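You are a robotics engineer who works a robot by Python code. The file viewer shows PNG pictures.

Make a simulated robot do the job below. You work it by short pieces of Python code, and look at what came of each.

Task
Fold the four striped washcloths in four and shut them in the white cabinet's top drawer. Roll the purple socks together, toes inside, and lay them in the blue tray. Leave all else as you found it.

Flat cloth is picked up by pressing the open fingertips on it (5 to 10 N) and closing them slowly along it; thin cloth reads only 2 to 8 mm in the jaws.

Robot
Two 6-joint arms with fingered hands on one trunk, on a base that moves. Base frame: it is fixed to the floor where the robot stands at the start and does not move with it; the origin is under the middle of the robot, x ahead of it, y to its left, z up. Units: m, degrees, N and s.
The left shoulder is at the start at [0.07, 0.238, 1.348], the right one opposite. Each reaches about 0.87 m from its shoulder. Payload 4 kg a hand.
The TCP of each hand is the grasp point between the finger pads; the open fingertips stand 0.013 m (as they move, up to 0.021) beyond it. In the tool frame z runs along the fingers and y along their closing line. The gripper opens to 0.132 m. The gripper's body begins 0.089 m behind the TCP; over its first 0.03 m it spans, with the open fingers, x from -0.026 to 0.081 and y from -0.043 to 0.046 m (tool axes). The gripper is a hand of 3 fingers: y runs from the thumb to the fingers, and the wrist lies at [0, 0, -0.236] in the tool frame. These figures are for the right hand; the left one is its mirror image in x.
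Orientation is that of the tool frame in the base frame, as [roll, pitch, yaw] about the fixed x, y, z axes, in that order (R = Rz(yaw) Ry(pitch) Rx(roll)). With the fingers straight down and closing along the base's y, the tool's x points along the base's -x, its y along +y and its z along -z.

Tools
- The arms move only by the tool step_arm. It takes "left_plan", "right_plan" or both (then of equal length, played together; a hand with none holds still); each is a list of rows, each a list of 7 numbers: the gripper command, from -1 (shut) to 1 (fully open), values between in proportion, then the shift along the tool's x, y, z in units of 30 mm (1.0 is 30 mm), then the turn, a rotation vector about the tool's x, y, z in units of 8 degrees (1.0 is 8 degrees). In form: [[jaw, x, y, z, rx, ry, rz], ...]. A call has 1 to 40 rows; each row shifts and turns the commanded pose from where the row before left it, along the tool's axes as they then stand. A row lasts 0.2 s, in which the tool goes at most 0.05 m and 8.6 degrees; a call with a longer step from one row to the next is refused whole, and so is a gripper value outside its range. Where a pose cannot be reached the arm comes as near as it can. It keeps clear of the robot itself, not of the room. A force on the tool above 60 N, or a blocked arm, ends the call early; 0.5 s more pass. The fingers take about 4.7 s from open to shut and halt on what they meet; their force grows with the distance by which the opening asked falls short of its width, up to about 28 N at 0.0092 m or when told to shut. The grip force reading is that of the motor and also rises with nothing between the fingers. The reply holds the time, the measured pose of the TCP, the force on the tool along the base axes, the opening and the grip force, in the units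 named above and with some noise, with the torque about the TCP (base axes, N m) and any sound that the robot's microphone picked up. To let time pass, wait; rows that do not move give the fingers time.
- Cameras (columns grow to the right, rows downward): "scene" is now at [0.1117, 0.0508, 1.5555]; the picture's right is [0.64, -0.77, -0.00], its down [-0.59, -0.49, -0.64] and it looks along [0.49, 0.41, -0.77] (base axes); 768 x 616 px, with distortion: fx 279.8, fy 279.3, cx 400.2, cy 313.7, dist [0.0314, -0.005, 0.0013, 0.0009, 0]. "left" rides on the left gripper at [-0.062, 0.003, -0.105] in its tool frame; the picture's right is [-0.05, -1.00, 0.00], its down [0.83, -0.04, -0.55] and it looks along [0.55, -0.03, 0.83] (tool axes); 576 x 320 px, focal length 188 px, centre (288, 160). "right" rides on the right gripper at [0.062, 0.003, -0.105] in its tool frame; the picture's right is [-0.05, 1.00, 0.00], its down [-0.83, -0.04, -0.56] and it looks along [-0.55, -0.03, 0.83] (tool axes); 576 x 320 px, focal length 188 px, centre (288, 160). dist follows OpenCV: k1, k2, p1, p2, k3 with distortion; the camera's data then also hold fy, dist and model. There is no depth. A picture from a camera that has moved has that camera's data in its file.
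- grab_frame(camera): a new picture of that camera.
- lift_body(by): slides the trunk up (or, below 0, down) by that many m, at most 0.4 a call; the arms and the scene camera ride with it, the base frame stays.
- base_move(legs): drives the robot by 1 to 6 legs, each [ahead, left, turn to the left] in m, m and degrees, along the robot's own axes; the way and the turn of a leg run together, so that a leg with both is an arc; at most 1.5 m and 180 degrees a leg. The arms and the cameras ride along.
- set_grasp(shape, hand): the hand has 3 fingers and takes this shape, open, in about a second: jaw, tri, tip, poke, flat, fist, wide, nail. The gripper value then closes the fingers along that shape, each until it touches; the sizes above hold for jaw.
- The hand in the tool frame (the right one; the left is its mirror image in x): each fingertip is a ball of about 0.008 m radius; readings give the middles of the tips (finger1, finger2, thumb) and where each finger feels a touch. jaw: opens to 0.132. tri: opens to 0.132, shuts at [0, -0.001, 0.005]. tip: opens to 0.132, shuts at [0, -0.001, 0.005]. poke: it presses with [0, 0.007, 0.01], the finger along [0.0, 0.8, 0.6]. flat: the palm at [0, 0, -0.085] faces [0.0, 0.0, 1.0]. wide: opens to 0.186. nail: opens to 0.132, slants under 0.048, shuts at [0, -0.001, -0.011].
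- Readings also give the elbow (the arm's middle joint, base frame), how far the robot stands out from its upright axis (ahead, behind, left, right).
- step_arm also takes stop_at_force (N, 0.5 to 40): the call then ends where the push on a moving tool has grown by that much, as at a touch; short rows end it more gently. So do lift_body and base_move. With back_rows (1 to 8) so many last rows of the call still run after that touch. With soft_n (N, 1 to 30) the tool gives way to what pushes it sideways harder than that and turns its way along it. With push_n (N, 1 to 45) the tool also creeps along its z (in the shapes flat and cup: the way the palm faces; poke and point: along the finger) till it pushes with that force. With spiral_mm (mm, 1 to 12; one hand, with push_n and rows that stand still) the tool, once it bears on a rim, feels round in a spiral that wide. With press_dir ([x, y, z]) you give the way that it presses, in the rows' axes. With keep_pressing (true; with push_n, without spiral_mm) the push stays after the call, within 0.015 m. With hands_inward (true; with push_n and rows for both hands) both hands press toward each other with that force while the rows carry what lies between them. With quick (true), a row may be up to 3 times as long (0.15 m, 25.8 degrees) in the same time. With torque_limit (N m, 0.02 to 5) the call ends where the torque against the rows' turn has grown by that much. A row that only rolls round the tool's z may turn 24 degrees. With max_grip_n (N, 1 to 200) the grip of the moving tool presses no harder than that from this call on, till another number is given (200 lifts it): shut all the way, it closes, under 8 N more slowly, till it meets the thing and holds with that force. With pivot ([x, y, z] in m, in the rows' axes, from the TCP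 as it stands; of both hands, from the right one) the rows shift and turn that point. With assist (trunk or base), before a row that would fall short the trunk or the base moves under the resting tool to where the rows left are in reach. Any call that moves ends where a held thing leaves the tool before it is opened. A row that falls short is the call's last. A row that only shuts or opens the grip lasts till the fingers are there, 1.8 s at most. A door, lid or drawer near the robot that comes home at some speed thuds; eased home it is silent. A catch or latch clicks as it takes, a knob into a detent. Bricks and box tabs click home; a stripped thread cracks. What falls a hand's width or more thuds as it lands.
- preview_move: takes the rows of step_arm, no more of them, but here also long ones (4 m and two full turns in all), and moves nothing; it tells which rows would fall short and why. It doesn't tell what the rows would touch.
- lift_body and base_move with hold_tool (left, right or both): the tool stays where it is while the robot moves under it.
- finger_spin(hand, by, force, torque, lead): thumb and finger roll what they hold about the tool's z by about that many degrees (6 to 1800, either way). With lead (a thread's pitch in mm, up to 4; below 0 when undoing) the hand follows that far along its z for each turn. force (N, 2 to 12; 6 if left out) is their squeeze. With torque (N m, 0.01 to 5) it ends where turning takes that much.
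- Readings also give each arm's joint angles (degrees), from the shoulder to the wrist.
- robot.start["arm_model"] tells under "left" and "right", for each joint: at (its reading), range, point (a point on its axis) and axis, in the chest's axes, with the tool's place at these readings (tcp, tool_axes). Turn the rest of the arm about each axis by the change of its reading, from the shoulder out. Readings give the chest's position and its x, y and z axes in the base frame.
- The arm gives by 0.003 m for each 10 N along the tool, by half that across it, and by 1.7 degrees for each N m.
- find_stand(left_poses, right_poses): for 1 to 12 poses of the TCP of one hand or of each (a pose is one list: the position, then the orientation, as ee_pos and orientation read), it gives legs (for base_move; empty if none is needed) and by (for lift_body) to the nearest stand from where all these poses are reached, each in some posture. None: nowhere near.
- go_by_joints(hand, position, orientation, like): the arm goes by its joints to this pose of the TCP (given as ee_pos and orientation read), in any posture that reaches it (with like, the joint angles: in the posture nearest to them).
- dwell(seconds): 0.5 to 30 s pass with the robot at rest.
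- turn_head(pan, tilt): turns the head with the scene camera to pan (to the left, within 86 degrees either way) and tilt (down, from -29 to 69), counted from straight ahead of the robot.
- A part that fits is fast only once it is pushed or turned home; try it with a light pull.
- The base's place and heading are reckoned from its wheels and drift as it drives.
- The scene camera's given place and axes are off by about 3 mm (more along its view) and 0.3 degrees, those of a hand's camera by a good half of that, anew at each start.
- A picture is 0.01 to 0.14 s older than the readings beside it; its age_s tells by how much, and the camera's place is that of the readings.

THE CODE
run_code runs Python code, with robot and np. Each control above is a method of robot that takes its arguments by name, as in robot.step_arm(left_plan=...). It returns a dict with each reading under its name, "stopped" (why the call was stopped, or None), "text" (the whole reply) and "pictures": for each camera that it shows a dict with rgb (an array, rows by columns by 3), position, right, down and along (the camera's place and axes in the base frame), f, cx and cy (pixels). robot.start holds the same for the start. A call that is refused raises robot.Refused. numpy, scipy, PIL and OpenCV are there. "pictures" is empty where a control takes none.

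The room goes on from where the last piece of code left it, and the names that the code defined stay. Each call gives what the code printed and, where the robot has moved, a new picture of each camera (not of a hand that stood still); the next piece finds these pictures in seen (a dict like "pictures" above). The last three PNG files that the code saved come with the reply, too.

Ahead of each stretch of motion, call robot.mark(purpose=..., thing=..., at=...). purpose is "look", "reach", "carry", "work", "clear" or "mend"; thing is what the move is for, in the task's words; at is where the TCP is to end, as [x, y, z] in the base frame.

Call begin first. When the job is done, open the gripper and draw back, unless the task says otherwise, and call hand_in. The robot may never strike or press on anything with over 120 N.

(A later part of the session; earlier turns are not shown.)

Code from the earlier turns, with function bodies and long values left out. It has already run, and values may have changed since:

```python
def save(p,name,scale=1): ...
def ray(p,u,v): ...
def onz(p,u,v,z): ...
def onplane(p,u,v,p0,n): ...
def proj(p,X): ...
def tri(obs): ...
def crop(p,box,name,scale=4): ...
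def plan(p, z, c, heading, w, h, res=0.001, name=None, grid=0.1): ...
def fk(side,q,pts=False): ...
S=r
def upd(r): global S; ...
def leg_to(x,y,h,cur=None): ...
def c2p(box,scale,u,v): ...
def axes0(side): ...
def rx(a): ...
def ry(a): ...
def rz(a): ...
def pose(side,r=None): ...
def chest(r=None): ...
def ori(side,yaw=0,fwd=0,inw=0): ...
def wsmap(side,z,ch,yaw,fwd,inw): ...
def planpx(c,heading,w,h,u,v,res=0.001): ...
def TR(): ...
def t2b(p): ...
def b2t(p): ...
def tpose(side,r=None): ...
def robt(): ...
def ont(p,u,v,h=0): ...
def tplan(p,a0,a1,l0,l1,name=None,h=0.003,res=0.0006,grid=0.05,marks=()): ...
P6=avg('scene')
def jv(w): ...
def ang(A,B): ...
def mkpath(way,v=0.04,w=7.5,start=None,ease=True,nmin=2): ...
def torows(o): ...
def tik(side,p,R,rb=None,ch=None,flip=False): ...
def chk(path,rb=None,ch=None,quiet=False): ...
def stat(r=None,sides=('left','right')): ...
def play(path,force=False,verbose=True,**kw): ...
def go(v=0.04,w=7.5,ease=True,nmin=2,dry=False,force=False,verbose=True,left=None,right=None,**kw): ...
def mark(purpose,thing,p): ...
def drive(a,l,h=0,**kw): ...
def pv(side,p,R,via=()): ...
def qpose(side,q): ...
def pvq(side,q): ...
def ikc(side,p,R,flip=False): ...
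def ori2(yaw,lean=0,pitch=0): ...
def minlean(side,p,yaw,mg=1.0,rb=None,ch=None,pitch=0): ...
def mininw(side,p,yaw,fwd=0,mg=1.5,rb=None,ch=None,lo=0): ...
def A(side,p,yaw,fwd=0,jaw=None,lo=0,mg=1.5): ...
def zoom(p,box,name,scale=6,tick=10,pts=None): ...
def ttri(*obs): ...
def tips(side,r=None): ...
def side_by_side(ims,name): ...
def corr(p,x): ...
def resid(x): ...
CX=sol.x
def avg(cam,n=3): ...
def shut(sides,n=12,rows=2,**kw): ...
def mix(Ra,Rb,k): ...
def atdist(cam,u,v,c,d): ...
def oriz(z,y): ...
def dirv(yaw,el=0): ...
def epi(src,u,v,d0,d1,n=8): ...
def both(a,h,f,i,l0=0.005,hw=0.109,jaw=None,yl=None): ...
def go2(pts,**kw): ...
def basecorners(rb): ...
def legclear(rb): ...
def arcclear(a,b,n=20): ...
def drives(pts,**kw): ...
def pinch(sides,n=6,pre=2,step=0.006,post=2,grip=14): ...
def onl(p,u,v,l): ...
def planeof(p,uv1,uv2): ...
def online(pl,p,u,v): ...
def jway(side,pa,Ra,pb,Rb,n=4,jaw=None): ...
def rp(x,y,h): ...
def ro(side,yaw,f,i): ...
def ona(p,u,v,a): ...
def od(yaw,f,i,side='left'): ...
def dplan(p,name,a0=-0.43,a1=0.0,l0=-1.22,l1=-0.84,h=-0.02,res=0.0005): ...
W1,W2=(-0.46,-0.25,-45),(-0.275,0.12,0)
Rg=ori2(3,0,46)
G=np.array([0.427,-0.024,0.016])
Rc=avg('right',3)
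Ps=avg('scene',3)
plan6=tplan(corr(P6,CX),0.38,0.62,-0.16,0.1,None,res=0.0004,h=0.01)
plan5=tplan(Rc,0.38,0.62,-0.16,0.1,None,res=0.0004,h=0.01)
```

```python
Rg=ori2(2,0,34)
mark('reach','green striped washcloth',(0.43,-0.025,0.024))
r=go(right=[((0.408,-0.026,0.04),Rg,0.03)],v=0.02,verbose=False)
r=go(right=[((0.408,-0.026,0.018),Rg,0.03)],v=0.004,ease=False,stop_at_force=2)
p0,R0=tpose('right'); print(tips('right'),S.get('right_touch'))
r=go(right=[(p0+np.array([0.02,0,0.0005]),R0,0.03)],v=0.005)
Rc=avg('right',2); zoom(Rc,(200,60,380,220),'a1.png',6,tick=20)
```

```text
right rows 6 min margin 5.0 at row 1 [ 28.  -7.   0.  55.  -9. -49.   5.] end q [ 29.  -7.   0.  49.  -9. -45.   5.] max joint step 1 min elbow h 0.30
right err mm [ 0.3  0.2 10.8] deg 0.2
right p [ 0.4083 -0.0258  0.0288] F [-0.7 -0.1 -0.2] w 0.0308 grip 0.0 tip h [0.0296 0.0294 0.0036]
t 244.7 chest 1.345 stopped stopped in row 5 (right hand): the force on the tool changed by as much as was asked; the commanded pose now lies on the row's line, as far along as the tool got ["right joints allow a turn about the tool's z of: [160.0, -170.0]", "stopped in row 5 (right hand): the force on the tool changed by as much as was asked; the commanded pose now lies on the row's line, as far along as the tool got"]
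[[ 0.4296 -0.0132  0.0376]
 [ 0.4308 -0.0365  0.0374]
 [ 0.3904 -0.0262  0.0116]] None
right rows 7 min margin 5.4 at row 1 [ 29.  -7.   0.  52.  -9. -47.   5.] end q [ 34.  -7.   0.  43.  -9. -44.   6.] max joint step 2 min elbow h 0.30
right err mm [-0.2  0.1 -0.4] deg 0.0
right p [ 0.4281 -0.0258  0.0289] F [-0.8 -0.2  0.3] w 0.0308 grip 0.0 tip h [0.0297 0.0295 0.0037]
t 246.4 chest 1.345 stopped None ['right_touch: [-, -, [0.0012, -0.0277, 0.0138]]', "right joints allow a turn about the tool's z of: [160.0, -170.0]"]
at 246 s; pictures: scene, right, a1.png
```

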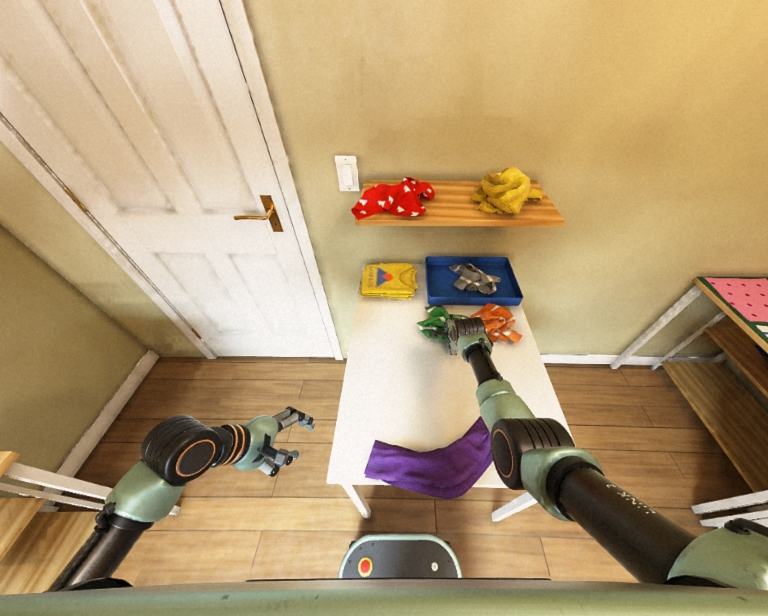

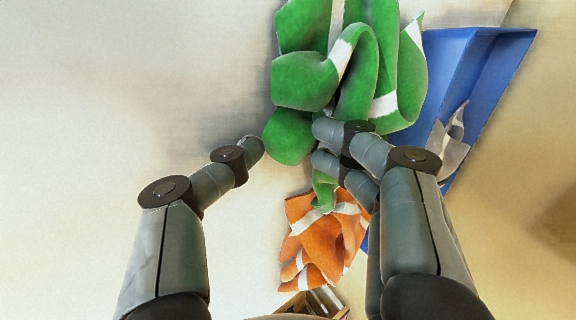

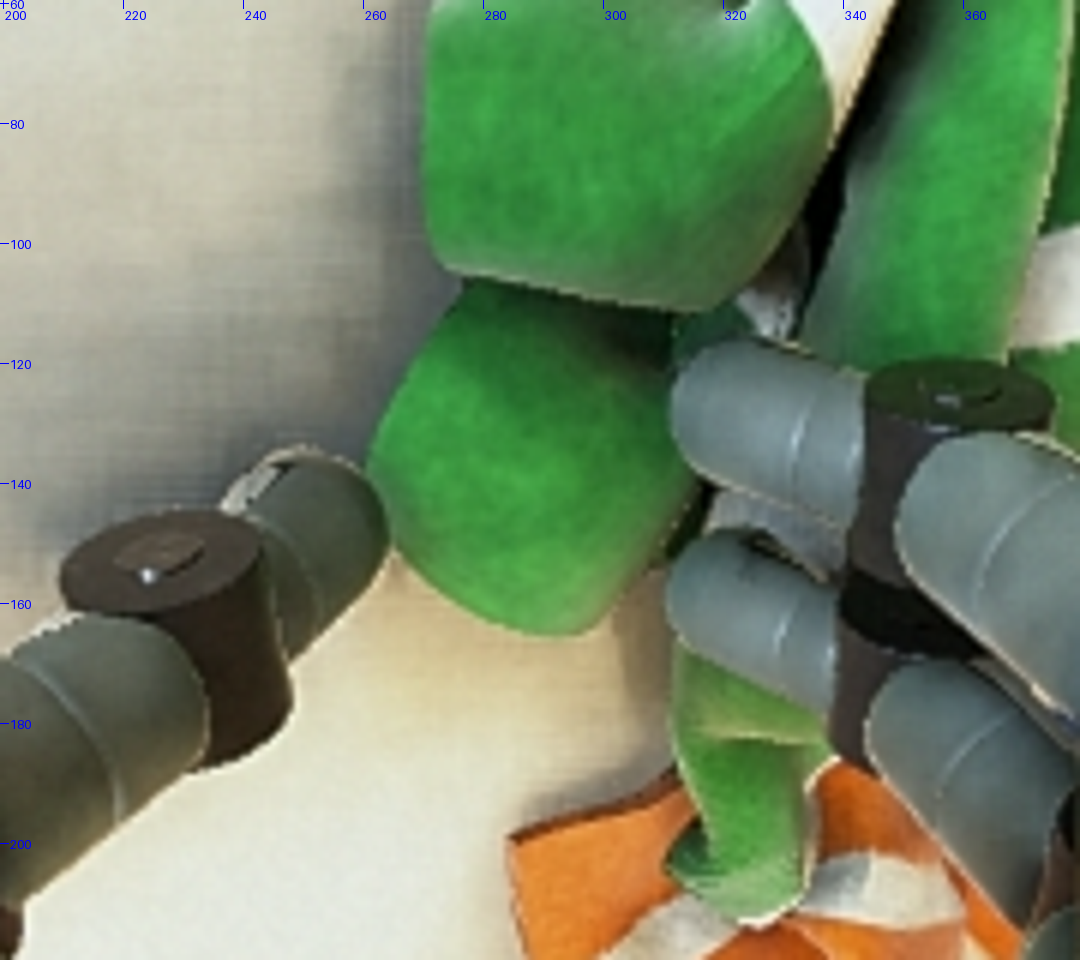

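```python
p0,R0=tpose('right')
r=go(right=[(p0+np.array([0.003,0,0.022]),R0,0.03)],v=0.005)
Rc=avg('right',2); zoom(Rc,(200,60,380,220),'a1.png',6,tick=20)
```

```text
right rows 7 min margin 6.7 at row 7 [ 33.  -7.   0.  49.  -9. -48.   5.] end q [ 33.  -7.   0.  49.  -9. -48.   5.] max joint step 1 min elbow h 0.32
right err mm [-0.2  0.6  0.2] deg 0.1
right p [ 0.4309 -0.0251  0.0511] F [-0.6 -0.2 -0.1] w 0.0308 grip 0.0 tip h [0.0519 0.0517 0.0259]
t 248.3 chest 1.345 stopped None ["right joints allow a turn about the tool's z of: [160.0, -170.0]"]
at 248 s; pictures: scene, right, a1.png
```

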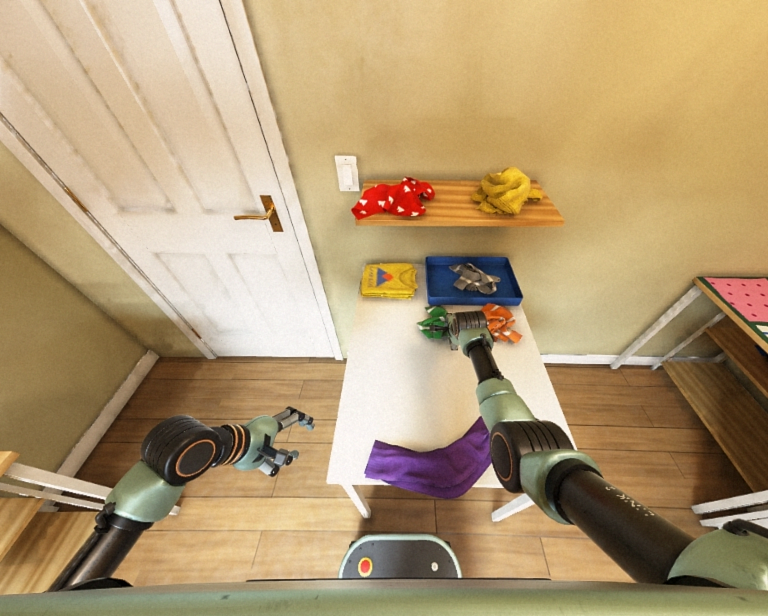

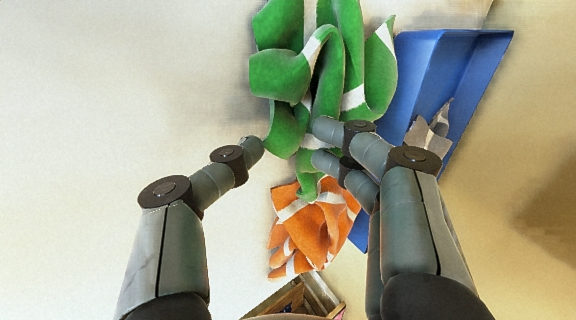

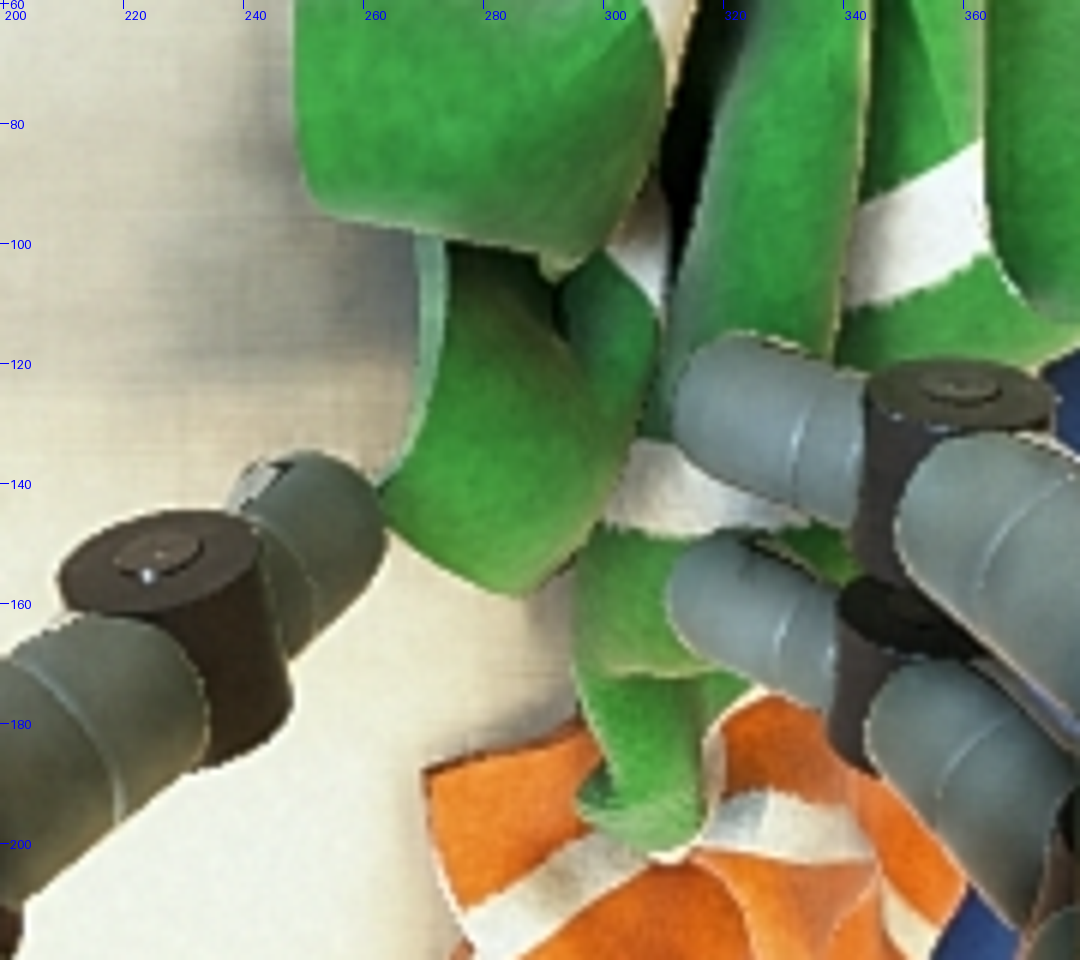

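```python
th=tips('right')[2]; off=np.array(S['right_fingertips'][2])
R1=ori2(2,0,60)
r=go(right=[(th+np.array([0.004,0,0.002])-ori2(2,0,50)@off,ori2(2,0,50),0.03),(th+np.array([0.018,0,-0.002])-R1@off,R1,0.03)],v=0.005,w=4)
Rc=avg('right',2); zoom(Rc,(200,60,380,220),'a1.png',6,tick=20)
```

```text
right rows 9 min margin 3.4 at row 6 [ 22.  -8.   0.  58. -12. -28.   6.] end q [ 22.  -7.   0.  53. -19. -15.  13.] max joint step 6 min elbow h 0.28
right err mm [-0.7  0.  -0.6] deg 0.3
right p [ 0.4389 -0.0256  0.0546] F [-0.4 -0.5 -0.7] w 0.0308 grip 0.0 tip h [0.0641 0.0639 0.0233]
t 250.4 chest 1.345 stopped None ["right joints allow a turn about the tool's z of: [160.0, -180.0]"]
at 250 s; pictures: scene, right, a1.png
```

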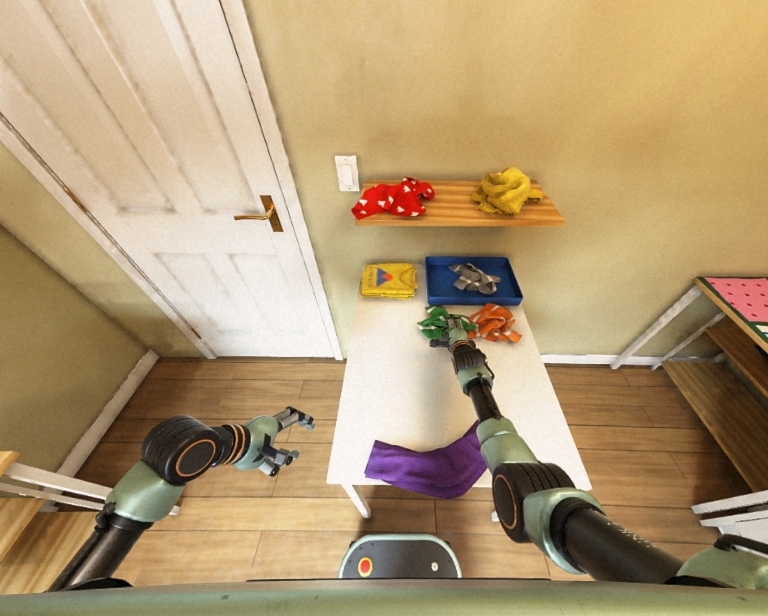

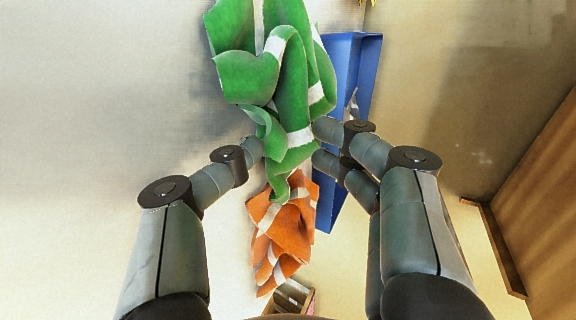

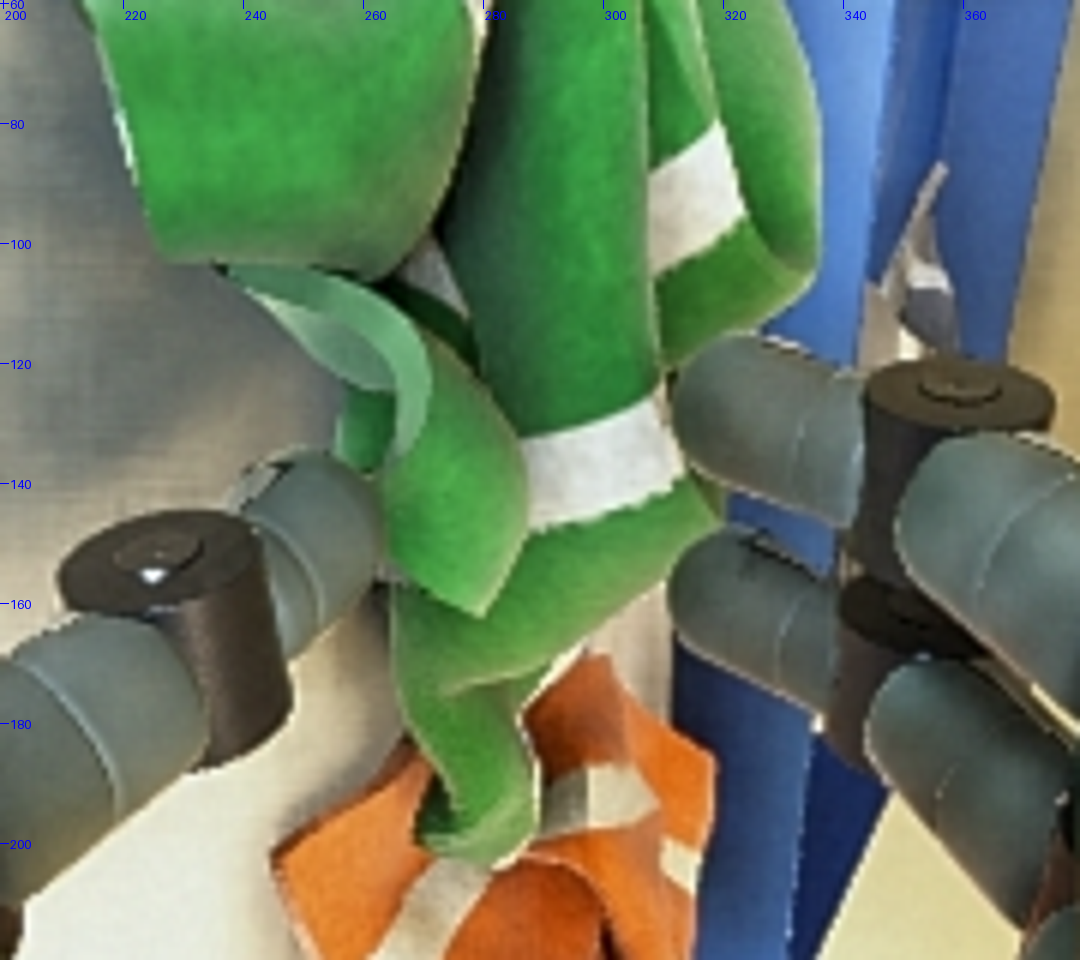

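```python
th=tips('right')[2]; R2=ori2(2,0,45)
r=go(right=[(th+np.array([-0.022,0,0.0])-R1@off,R1,0.03),(th+np.array([-0.034,0,-0.012])-R2@off,R2,0.03)],v=0.008,w=5)
Rc=avg('right',2); zoom(Rc,(200,60,380,220),'a1.png',6,tick=20); print(tips('right'))
```

```text
right rows 8 min margin 2.0 at row 4 [ 17.  -8.   0.  60. -16. -18.   9.] end q [ 22.  -8.   0.  59. -11. -36.   5.] max joint step 7 min elbow h 0.27
right err mm [ 0.2 -1.1  0.1] deg 0.4
right p [ 0.4108 -0.0264  0.0397] F [-0.5 -0.5 -0.6] w 0.0308 grip 0.0 tip h [0.0445 0.0444 0.0114]
t 252.3 chest 1.345 stopped None ["right joints allow a turn about the tool's z of: [160.0, -170.0]"]
[[ 0.43   -0.0138  0.0525]
 [ 0.4313 -0.037   0.0524]
 [ 0.3964 -0.0266  0.0194]]
at 252 s; pictures: scene, right, a1.png
```

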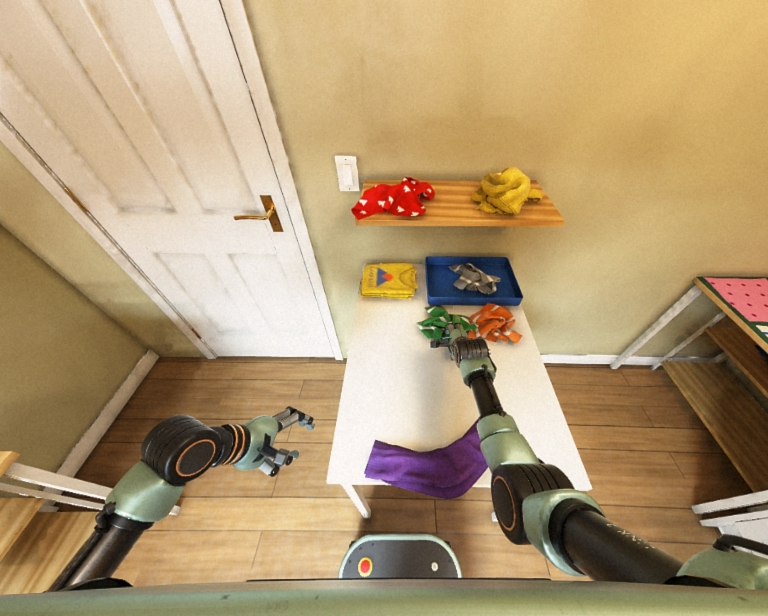

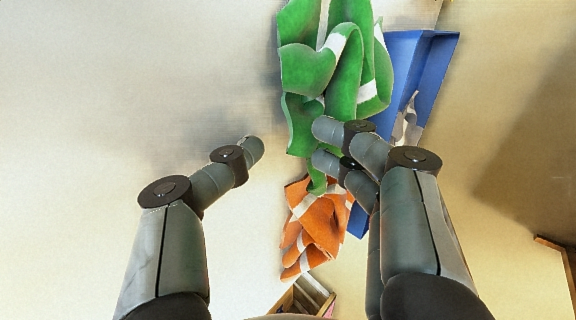

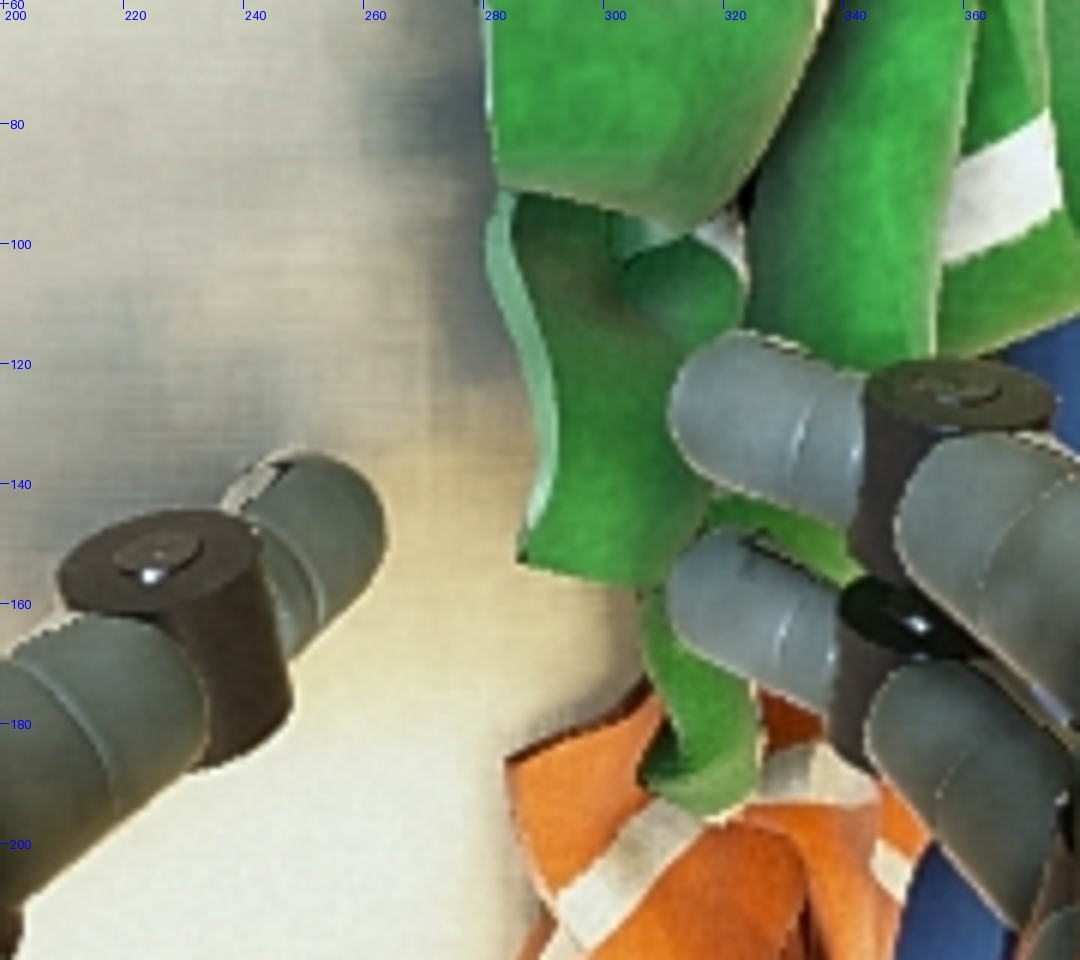

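```python
print(ont(Rc,286,153,0.034),ont(Rc,286,153,0.028))
r=go(right=[((0.42,-0.028,0.033),R2,0.025),((0.432,-0.028,0.032),R2,0.025)],v=0.005,stop_at_force=4)
Rc=avg('right',1)
r=shut(('right',),n=10,rows=3)
Rc2=avg('right',1)
side_by_side([zoom(Rc,(210,70,370,220),None,4,tick=20),zoom(Rc2,(210,70,370,220),None,4,tick=20)],'a1.png')
```

```text
[ 0.4149 -0.0329  0.034 ] [ 0.4207 -0.0377  0.028 ]
right rows 7 min margin 3.5 at row 1 [ 22.  -8.   0.  59. -11. -36.   5.] end q [ 27.  -7.   0.  49. -11. -32.   7.] max joint step 2 min elbow h 0.28
right err mm [0.3 0.  0.4] deg 0.1
right p [ 0.4323 -0.028   0.0324] F [-0.7 -0.4 -0.3] w 0.0244 grip 0.1 tip h [0.0345 0.0342 0.0068]
t 254.1 chest 1.345 stopped None ["right joints allow a turn about the tool's z of: [160.0, -180.0]"]
right p [ 0.4323 -0.0275  0.0323] F [-0.7 -0.3 -0.2] w 0.0 grip 9.9 tip h [0.0213 0.0232 0.016 ]
t 256.2 chest 1.345 stopped None ['left_mean force: [-0.88, 0.63, 0.91]', 'right_mean force: [0.42, -0.62, -0.26]', "right joints allow a turn about the tool's z of: [160.0, -180.0]"]
at 256 s; pictures: scene, right, a1.png
```

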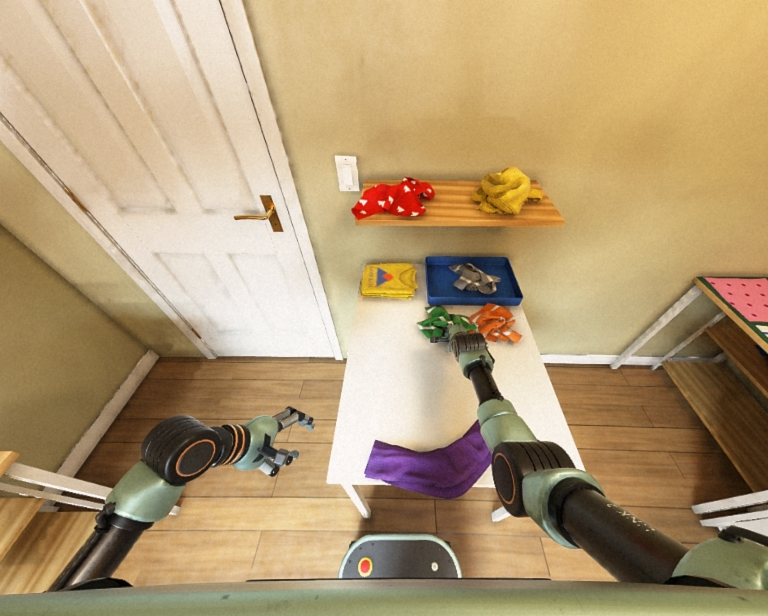

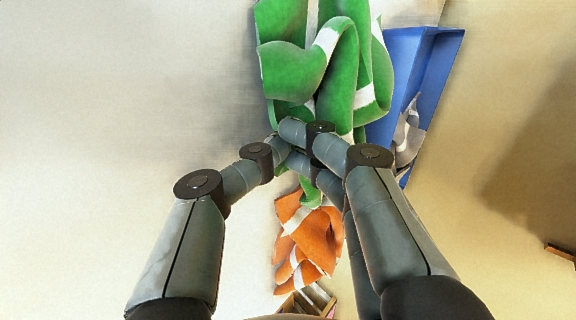

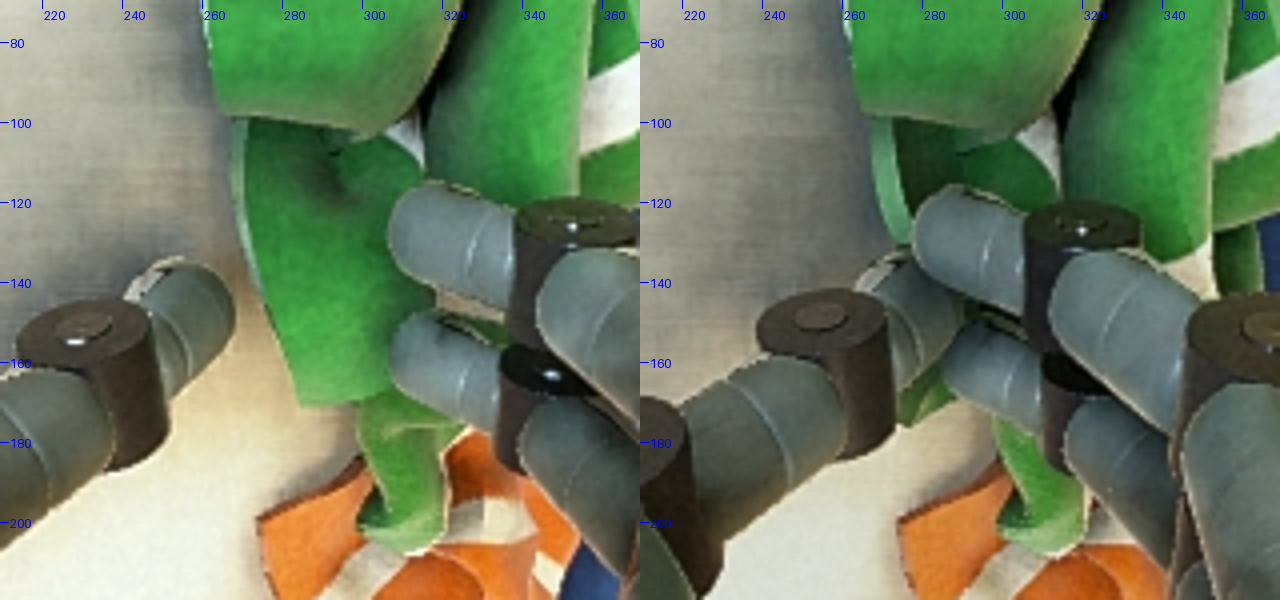

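```python
Rprev=dict(Rc); Rprev['position']=np.array(Rc['position'])-TR()@(np.array([0.4323,-0.028,0.0324])-np.array([0.4108,-0.0264,0.0397]))
print(ttri((Rprev,286,153),(Rc,285,170)))
print(ttri((Rprev,282,91),(Rc,264,98)))
for h in (0.01,0.015,0.02,0.025): print(h,ont(Rc,285,170,h),ont(Rprev,286,153,h))
print(tips('right'))
```

```text
(array([ 0.4135, -0.0293,  0.0423]), array([7.3, 8.5]))
(array([0.4254, 0.0053, 0.0214]), array([0.7, 0.7]))
0.01 [ 0.45   -0.0643  0.01  ] [ 0.4374 -0.0519  0.01  ]
0.015 [ 0.4453 -0.0594  0.015 ] [ 0.4327 -0.048   0.015 ]
0.02 [ 0.4407 -0.0546  0.02  ] [ 0.428 -0.044  0.02 ]
0.025 [ 0.4361 -0.0498  0.025 ] [ 0.4232 -0.04    0.025 ]
[[ 0.4377 -0.0152  0.0293]
 [ 0.4408 -0.0396  0.0312]
 [ 0.431  -0.0276  0.024 ]]
at 256 s; pictures: none, as the robot has not moved
```

```python
mark('mend','green striped washcloth',(0.395,-0.03,0.05))
RL=oriz(dirv(-55,-18),dirv(35))
r=go(right=[((0.425,-0.028,0.036),R2,0.012),((0.39,-0.03,0.055),R2,0.03)],left=[((0.12,0.30,0.145),mix(tpose('left')[1],RL,0.25),0.045),((0.33,0.13,0.10),RL,0.045)],v=0.035)
Rc=avg('right',3); Lc=avg('left',3); Ps=avg('scene',2)
side_by_side([zoom(Rc,(220,50,380,200),None,4.5,tick=20),zoom(Lc,(200,40,400,190),None,4.5,tick=20)],'a1.png')
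```

```text
left rows 13 min margin 2.3 at row 13 [ 15.  -7.   0.  62.  70. -51.  -2.] end q [ 15.  -7.   0.  62.  70. -51.  -2.] max joint step 9 min elbow h 0.25
right rows 13 min margin 1.5 at row 13 [ 16.  -8.   0.  70. -10. -41.   3.] end q [ 16.  -8.   0.  70. -10. -41.   3.] max joint step 2 min elbow h 0.27
left err mm [ 0.3 -1.8  0.8] deg 0.1
right err mm [-0.   0.3 -0.1] deg 0.1
left p [0.3303 0.1282 0.1008] F [1.9 2.4 0.3] w 0.0437 grip 0.0 tip h [0.1025 0.0792 0.0915]
right p [ 0.39   -0.0297  0.0549] F [-0.4 -0.4 -0.3] w 0.0283 grip 0.1 tip h [0.0595 0.0589 0.027 ]
t 259.9 chest 1.345 stopped None ["left joints allow a turn about the tool's z of: [170.0, -170.0]", "right joints allow a turn about the tool's z of: [170.0, -170.0]"]
at 260 s; pictures: scene, right, left, a1.png
```

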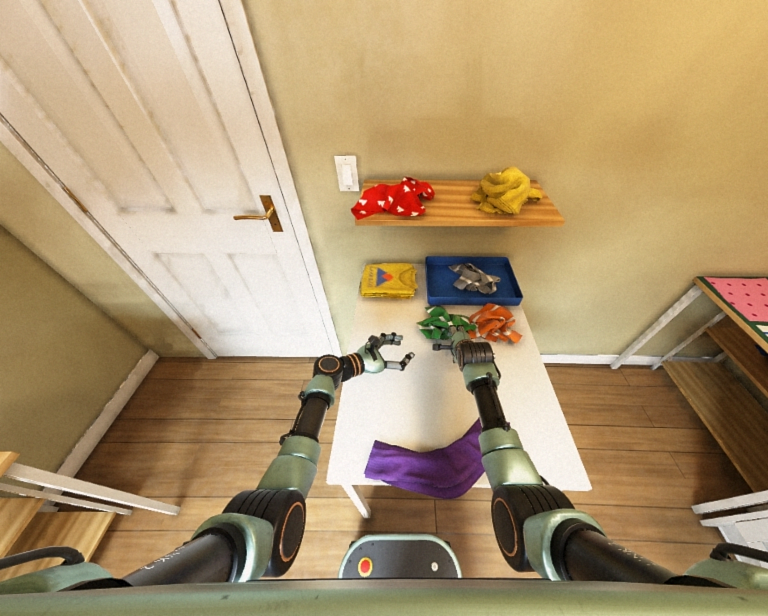

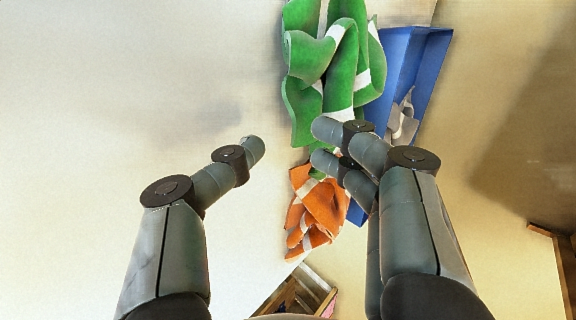

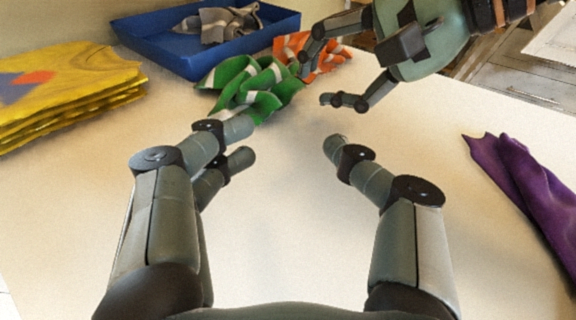

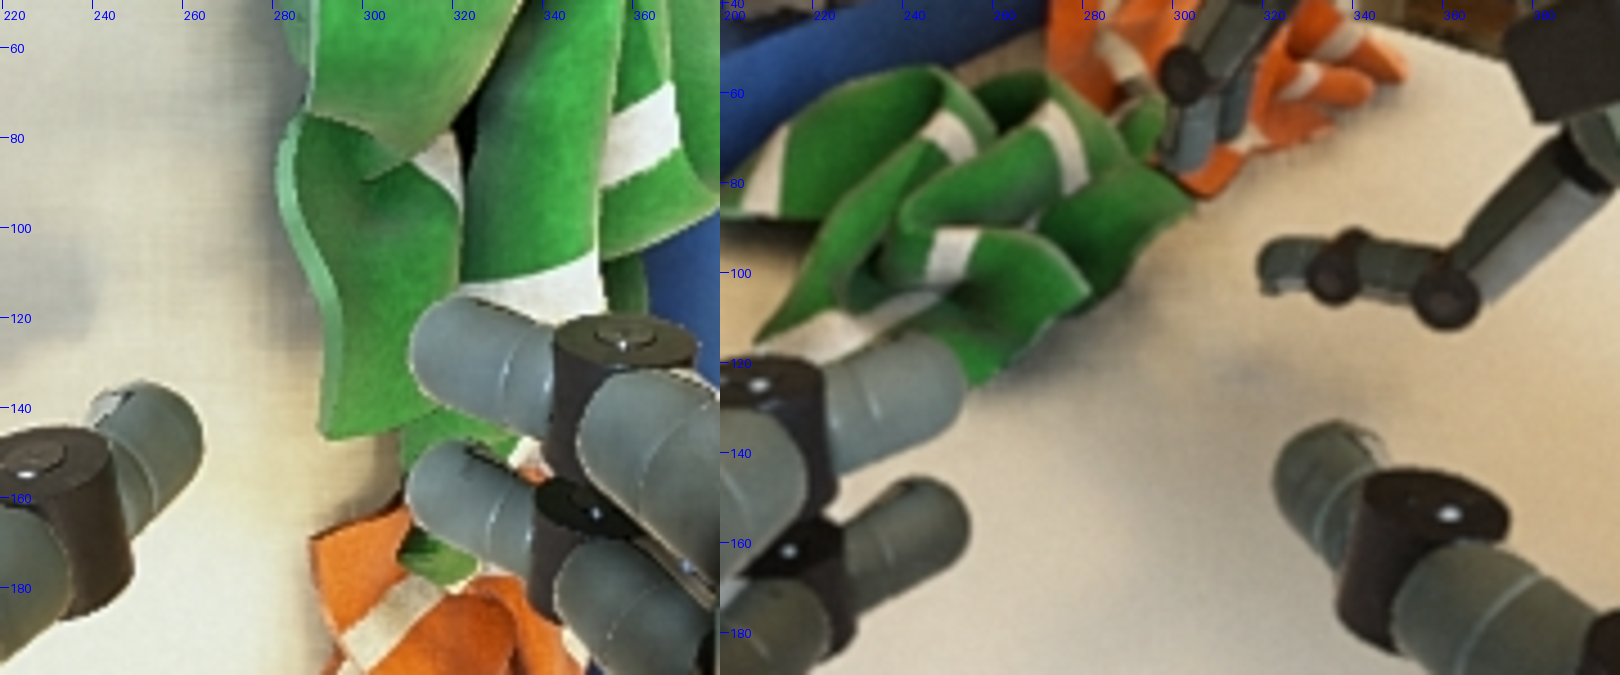

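```python
print('tip',ttri((Rc,292,147),(Lc,306,85.5)))
print('edge mid',ttri((Rc,294,122),(Lc,294,93)))
print('edge far',ttri((Rc,283,92),(Lc,283,107)))
E=epi(Rc,317,140,0.15,0.22); print(np.array(E))
zoom(Lc,(250,55,330,125),'a1.png',12,pts=E)
```

```text
tip (array([ 0.4184, -0.0473,  0.0327]), array([1.1, 0.6]))
edge mid (array([ 0.4286, -0.0294,  0.0248]), array([0.3, 0.2]))
edge far (array([ 0.4326, -0.007 ,  0.0088]), array([0.8, 0.5]))
[[ 0.4239 -0.0356  0.0536]
 [ 0.4311 -0.04    0.0483]
 [ 0.4384 -0.0444  0.043 ]
 [ 0.4456 -0.0488  0.0377]
 [ 0.4529 -0.0532  0.0324]
 [ 0.4601 -0.0576  0.0271]
 [ 0.4674 -0.062   0.0218]
 [ 0.4746 -0.0664  0.0166]]
at 260 s; pictures: a1.png
```

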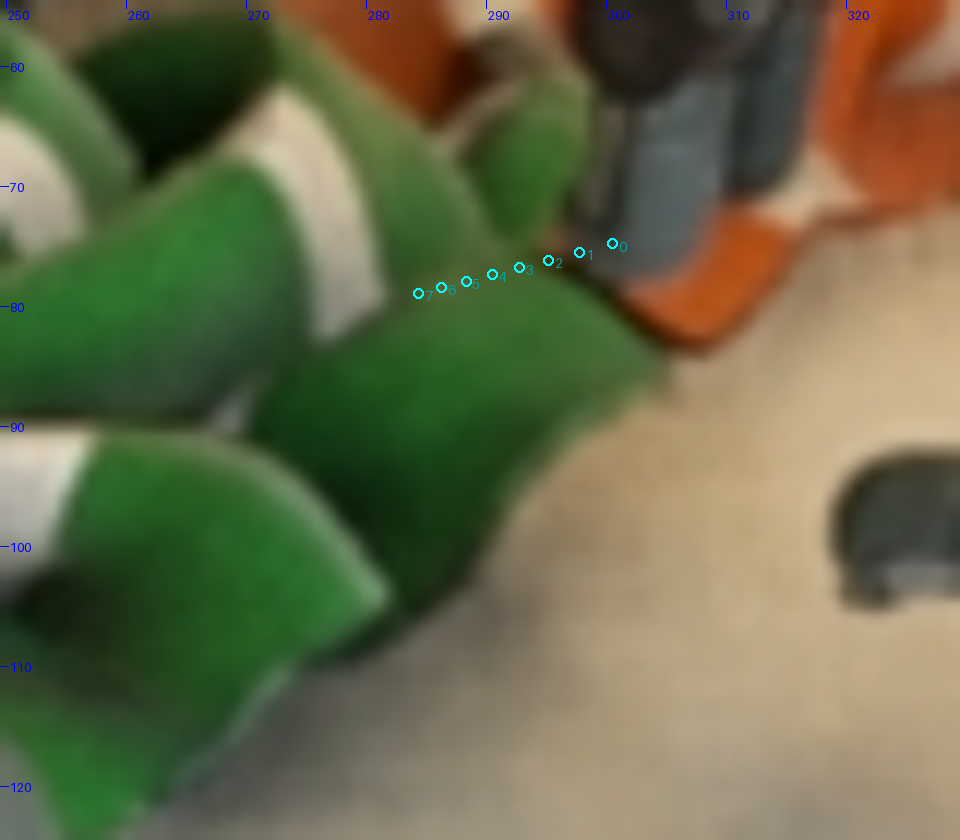

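```python
R3=ori2(48,0,44)
mark('reach','green striped washcloth',(0.439,-0.036,0.033))
r=go(right=[((0.398,-0.062,0.045),mix(R2,R3,0.7),0.03),((0.413,-0.066,0.0335),R3,0.03),((0.439,-0.036,0.0335),R3,0.03)],v=[0.012,0.01,0.007])
Rc=avg('right',1); Lc=avg('left',1)
side_by_side([zoom(Rc,(210,70,370,220),None,4,tick=20),zoom(Lc,(230,30,370,140),None,5,tick=20)],'a1.png')
```

```text
right rows 14 min margin -20.9 at row 14 None end q None max joint step 16 min elbow h 0.27
right rows 14 min margin -20.9 at row 14 None end q None max joint step 16 min elbow h 0.27
Traceback (most recent call last):
  File "code107", line 4, in <module>
    r=go(right=[((0.398,-0.062,0.045),mix(R2,R3,0.7),0.03),((0.413,-0.066,0.0335),R3,0.03),((0.439,-0.036,0.0335),R3,0.03)],v=[0.012,0.01,0.007])
  File "code14", line 83, in go
    return play(path,force=force,verbose=verbose,**kw)
  File "code14", line 68, in play
    chk(path); raise RuntimeError('path not feasible')
               ^^^^^^^^^^^^^^^^^^^^^^^^^^^^^^^^^^^^^^^
RuntimeError: path not feasible
at 260 s; pictures: none, as the robot has not moved
```

```python
print([(y,round(tik('right',(0.439,-0.036,0.0335),ori2(y,0,45))[1],1)) for y in (25,30,35,40)])
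R3=ori2(32,0,45)
r=go(right=[((0.398,-0.06,0.045),mix(R2,R3,0.7),0.03),((0.411,-0.062,0.0335),R3,0.03),((0.439,-0.038,0.0335),R3,0.03)],v=[0.012,0.01,0.007])
Rc=avg('right',1); Lc=avg('left',1)
side_by_side([zoom(Rc,(210,70,370,220),None,4,tick=20),zoom(Lc,(230,30,370,140),None,5,tick=20)],'a1.png')
```

```text
[(25, np.float64(14.4)), (30, np.float64(16.3)), (35, np.float64(12.1)), (40, np.float64(2.4))]
right rows 12 min margin 3.3 at row 1 [ 16.  -6.   0.  70.  -4. -41.  -2.] end q [ 36.   3.   0.  36.  41. -39. -57.] max joint step 13 min elbow h 0.27
right err mm [-0.5 -0.4 -0.1] deg 0.2
right p [ 0.4385 -0.0384  0.0334] F [-0.5 -0.4 -0.5] w 0.0283 grip 0.1 tip h [0.0379 0.0373 0.0056]
t 263.2 chest 1.345 stopped None ["right joints allow a turn about the tool's z of: [220.0, -110.0]"]
at 263 s; pictures: scene, right, a1.png
```

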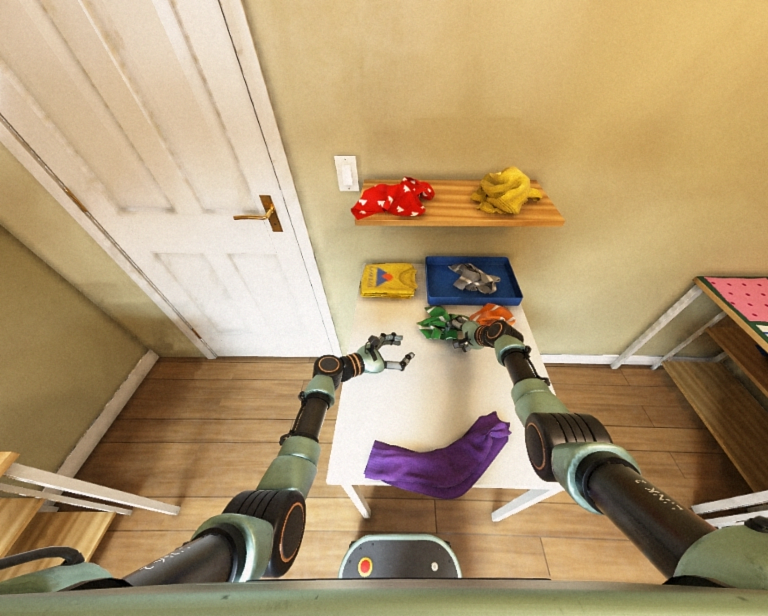

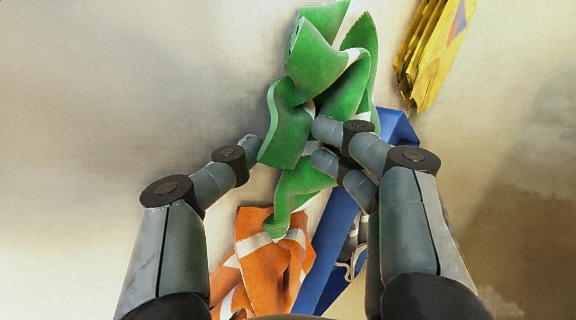

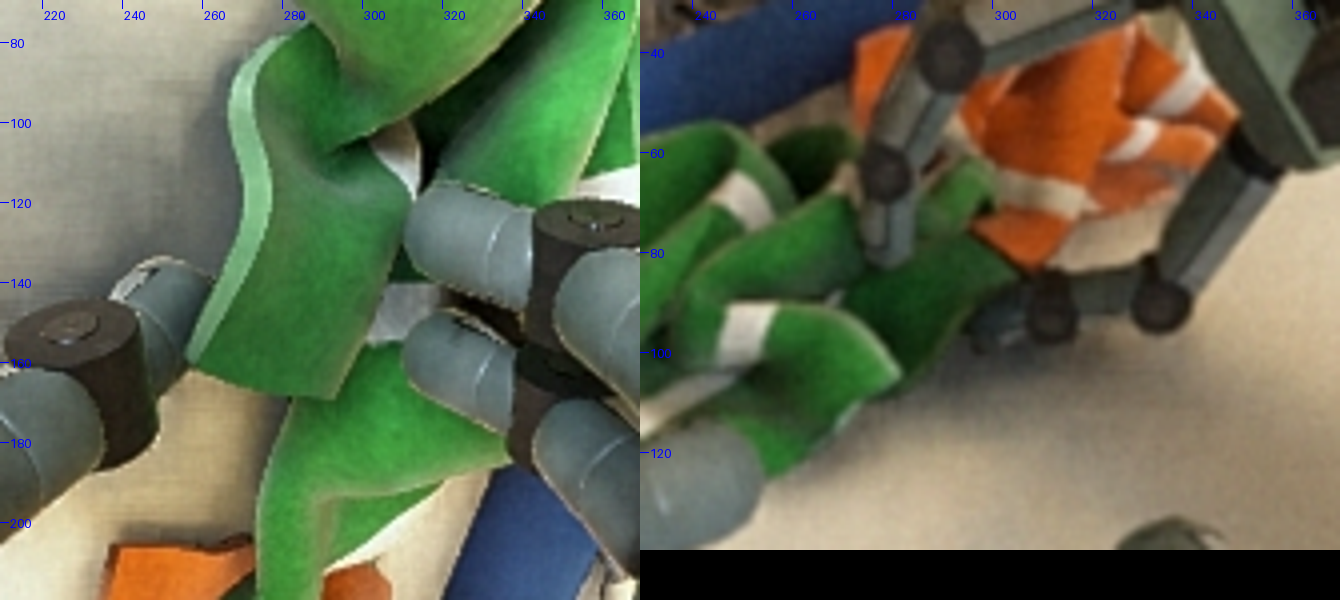

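```python
r=go(right=[((0.4425,-0.0345,0.0335),R3,0.028)],v=0.005,verbose=False)
r=shut(('right',),n=10,rows=3)
Rc=avg('right',1); Lc=avg('left',1)
side_by_side([zoom(Rc,(210,70,370,220),None,4,tick=20),zoom(Lc,(230,30,370,140),None,5,tick=20)],'a1.png')
```

```text
right p [ 0.4427 -0.0345  0.0338] F [-0.5 -0.3 -0.4] w 0.0 grip 10.3 tip h [0.0243 0.0254 0.0164]
t 266.7 chest 1.345 stopped None ['left_mean force: [-2.4, 1.79, 0.18]', 'right_mean force: [0.32, -0.52, -0.34]', "right joints allow a turn about the tool's z of: [220.0, -110.0]"]
at 267 s; pictures: scene, right, a1.png
```

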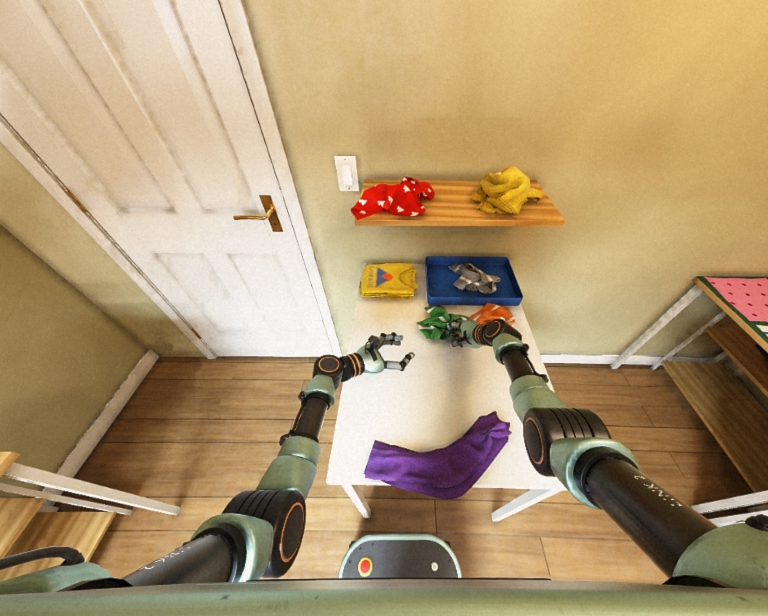

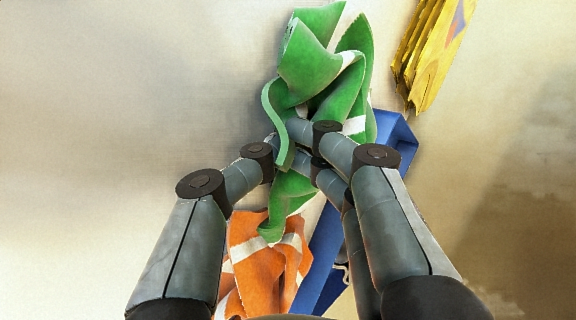

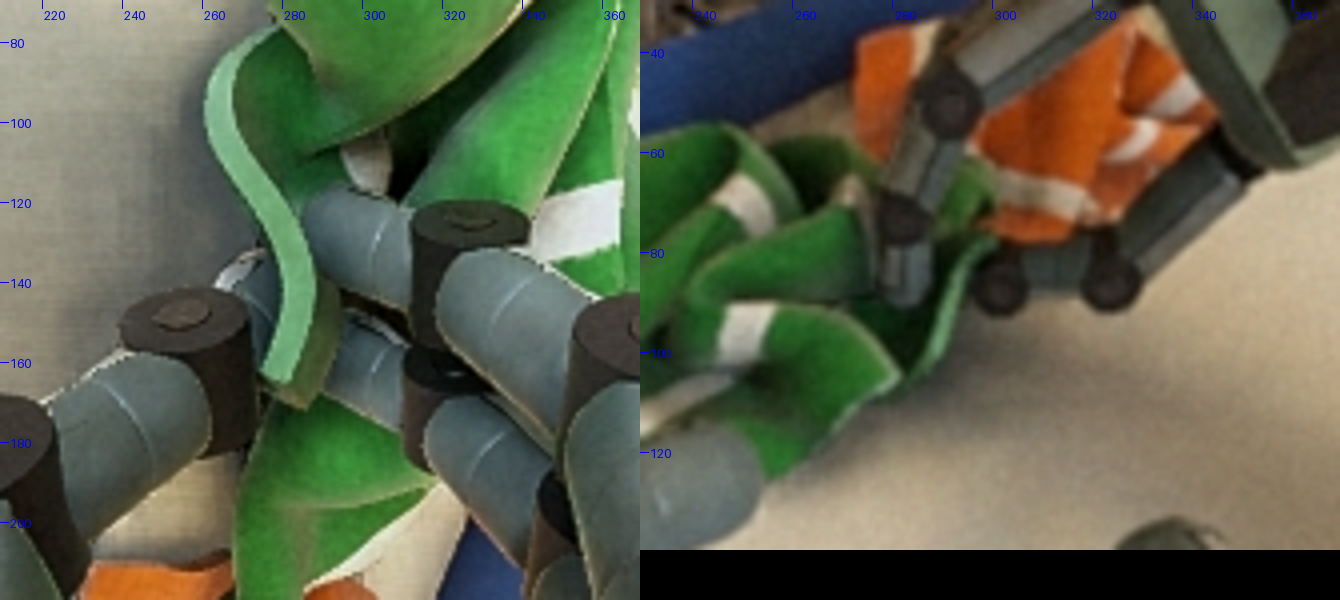

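```python
mark('work','green striped washcloth',(0.25,0.07,0.37))
Rh=ori('right',90,8,54); RL=oriz(dirv(-92,-3),dirv(-2))
r=go(right=[((0.435,-0.035,0.10),R3),((0.38,-0.01,0.24),mix(R3,Rh,0.4)),((0.30,0.04,0.35),mix(R3,Rh,0.8)),((0.25,0.07,0.375),Rh)],
     left=[((0.31,0.17,0.115),mix(tpose('left')[1],RL,0.2)),((0.28,0.24,0.15),mix(tpose('left')[1],RL,0.6)),((0.255,0.27,0.19),RL),((0.25,0.27,0.20),RL,0.05)],v=0.03)
upd(robot.dwell(seconds=1.0))
Ps=avg('scene',1); Lc=avg('left',1); Rc=avg('right',1)
side_by_side([zoom(Ps,(360,320,480,440),None,6,tick=20),zoom(Lc,(180,0,400,230),None,3.1,tick=20)],'a1.png')
```

```text
left rows 17 min margin 3.3 at row 1 [ 15.  -6.   0.  62.  71. -53.  -2.] end q [  29.   13.    0.   47.   96. -101.  -14.] max joint step 4 min elbow h 0.27
right rows 17 min margin 5.9 at row 17 [  31.    4.    0.  104.   64. -109.  -58.] end q [  31.    4.    0.  104.   64. -109.  -58.] max joint step 9 min elbow h 0.30
left err mm [-0.   1.  -0.3] deg 0.4
right err mm [-2.4  0.4 -0.4] deg 0.3
left p [0.25   0.271  0.1997] F [ 3.4  3.6 -1.5] w 0.0487 grip 0.1 tip h [0.203  0.1794 0.1913]
right p [0.2476 0.0704 0.3746] F [ 0.4 -0.3 -1.1] w 0.0 grip 9.8 tip h [0.3667 0.3694 0.3574]
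t 270.6 chest 1.345 stopped None ["left joints allow a turn about the tool's z of: [160.0, -180.0]", "right joints allow a turn about the tool's z of: [230.0, -110.0]"]
at 272 s; pictures: scene, right, left, a1.png
```

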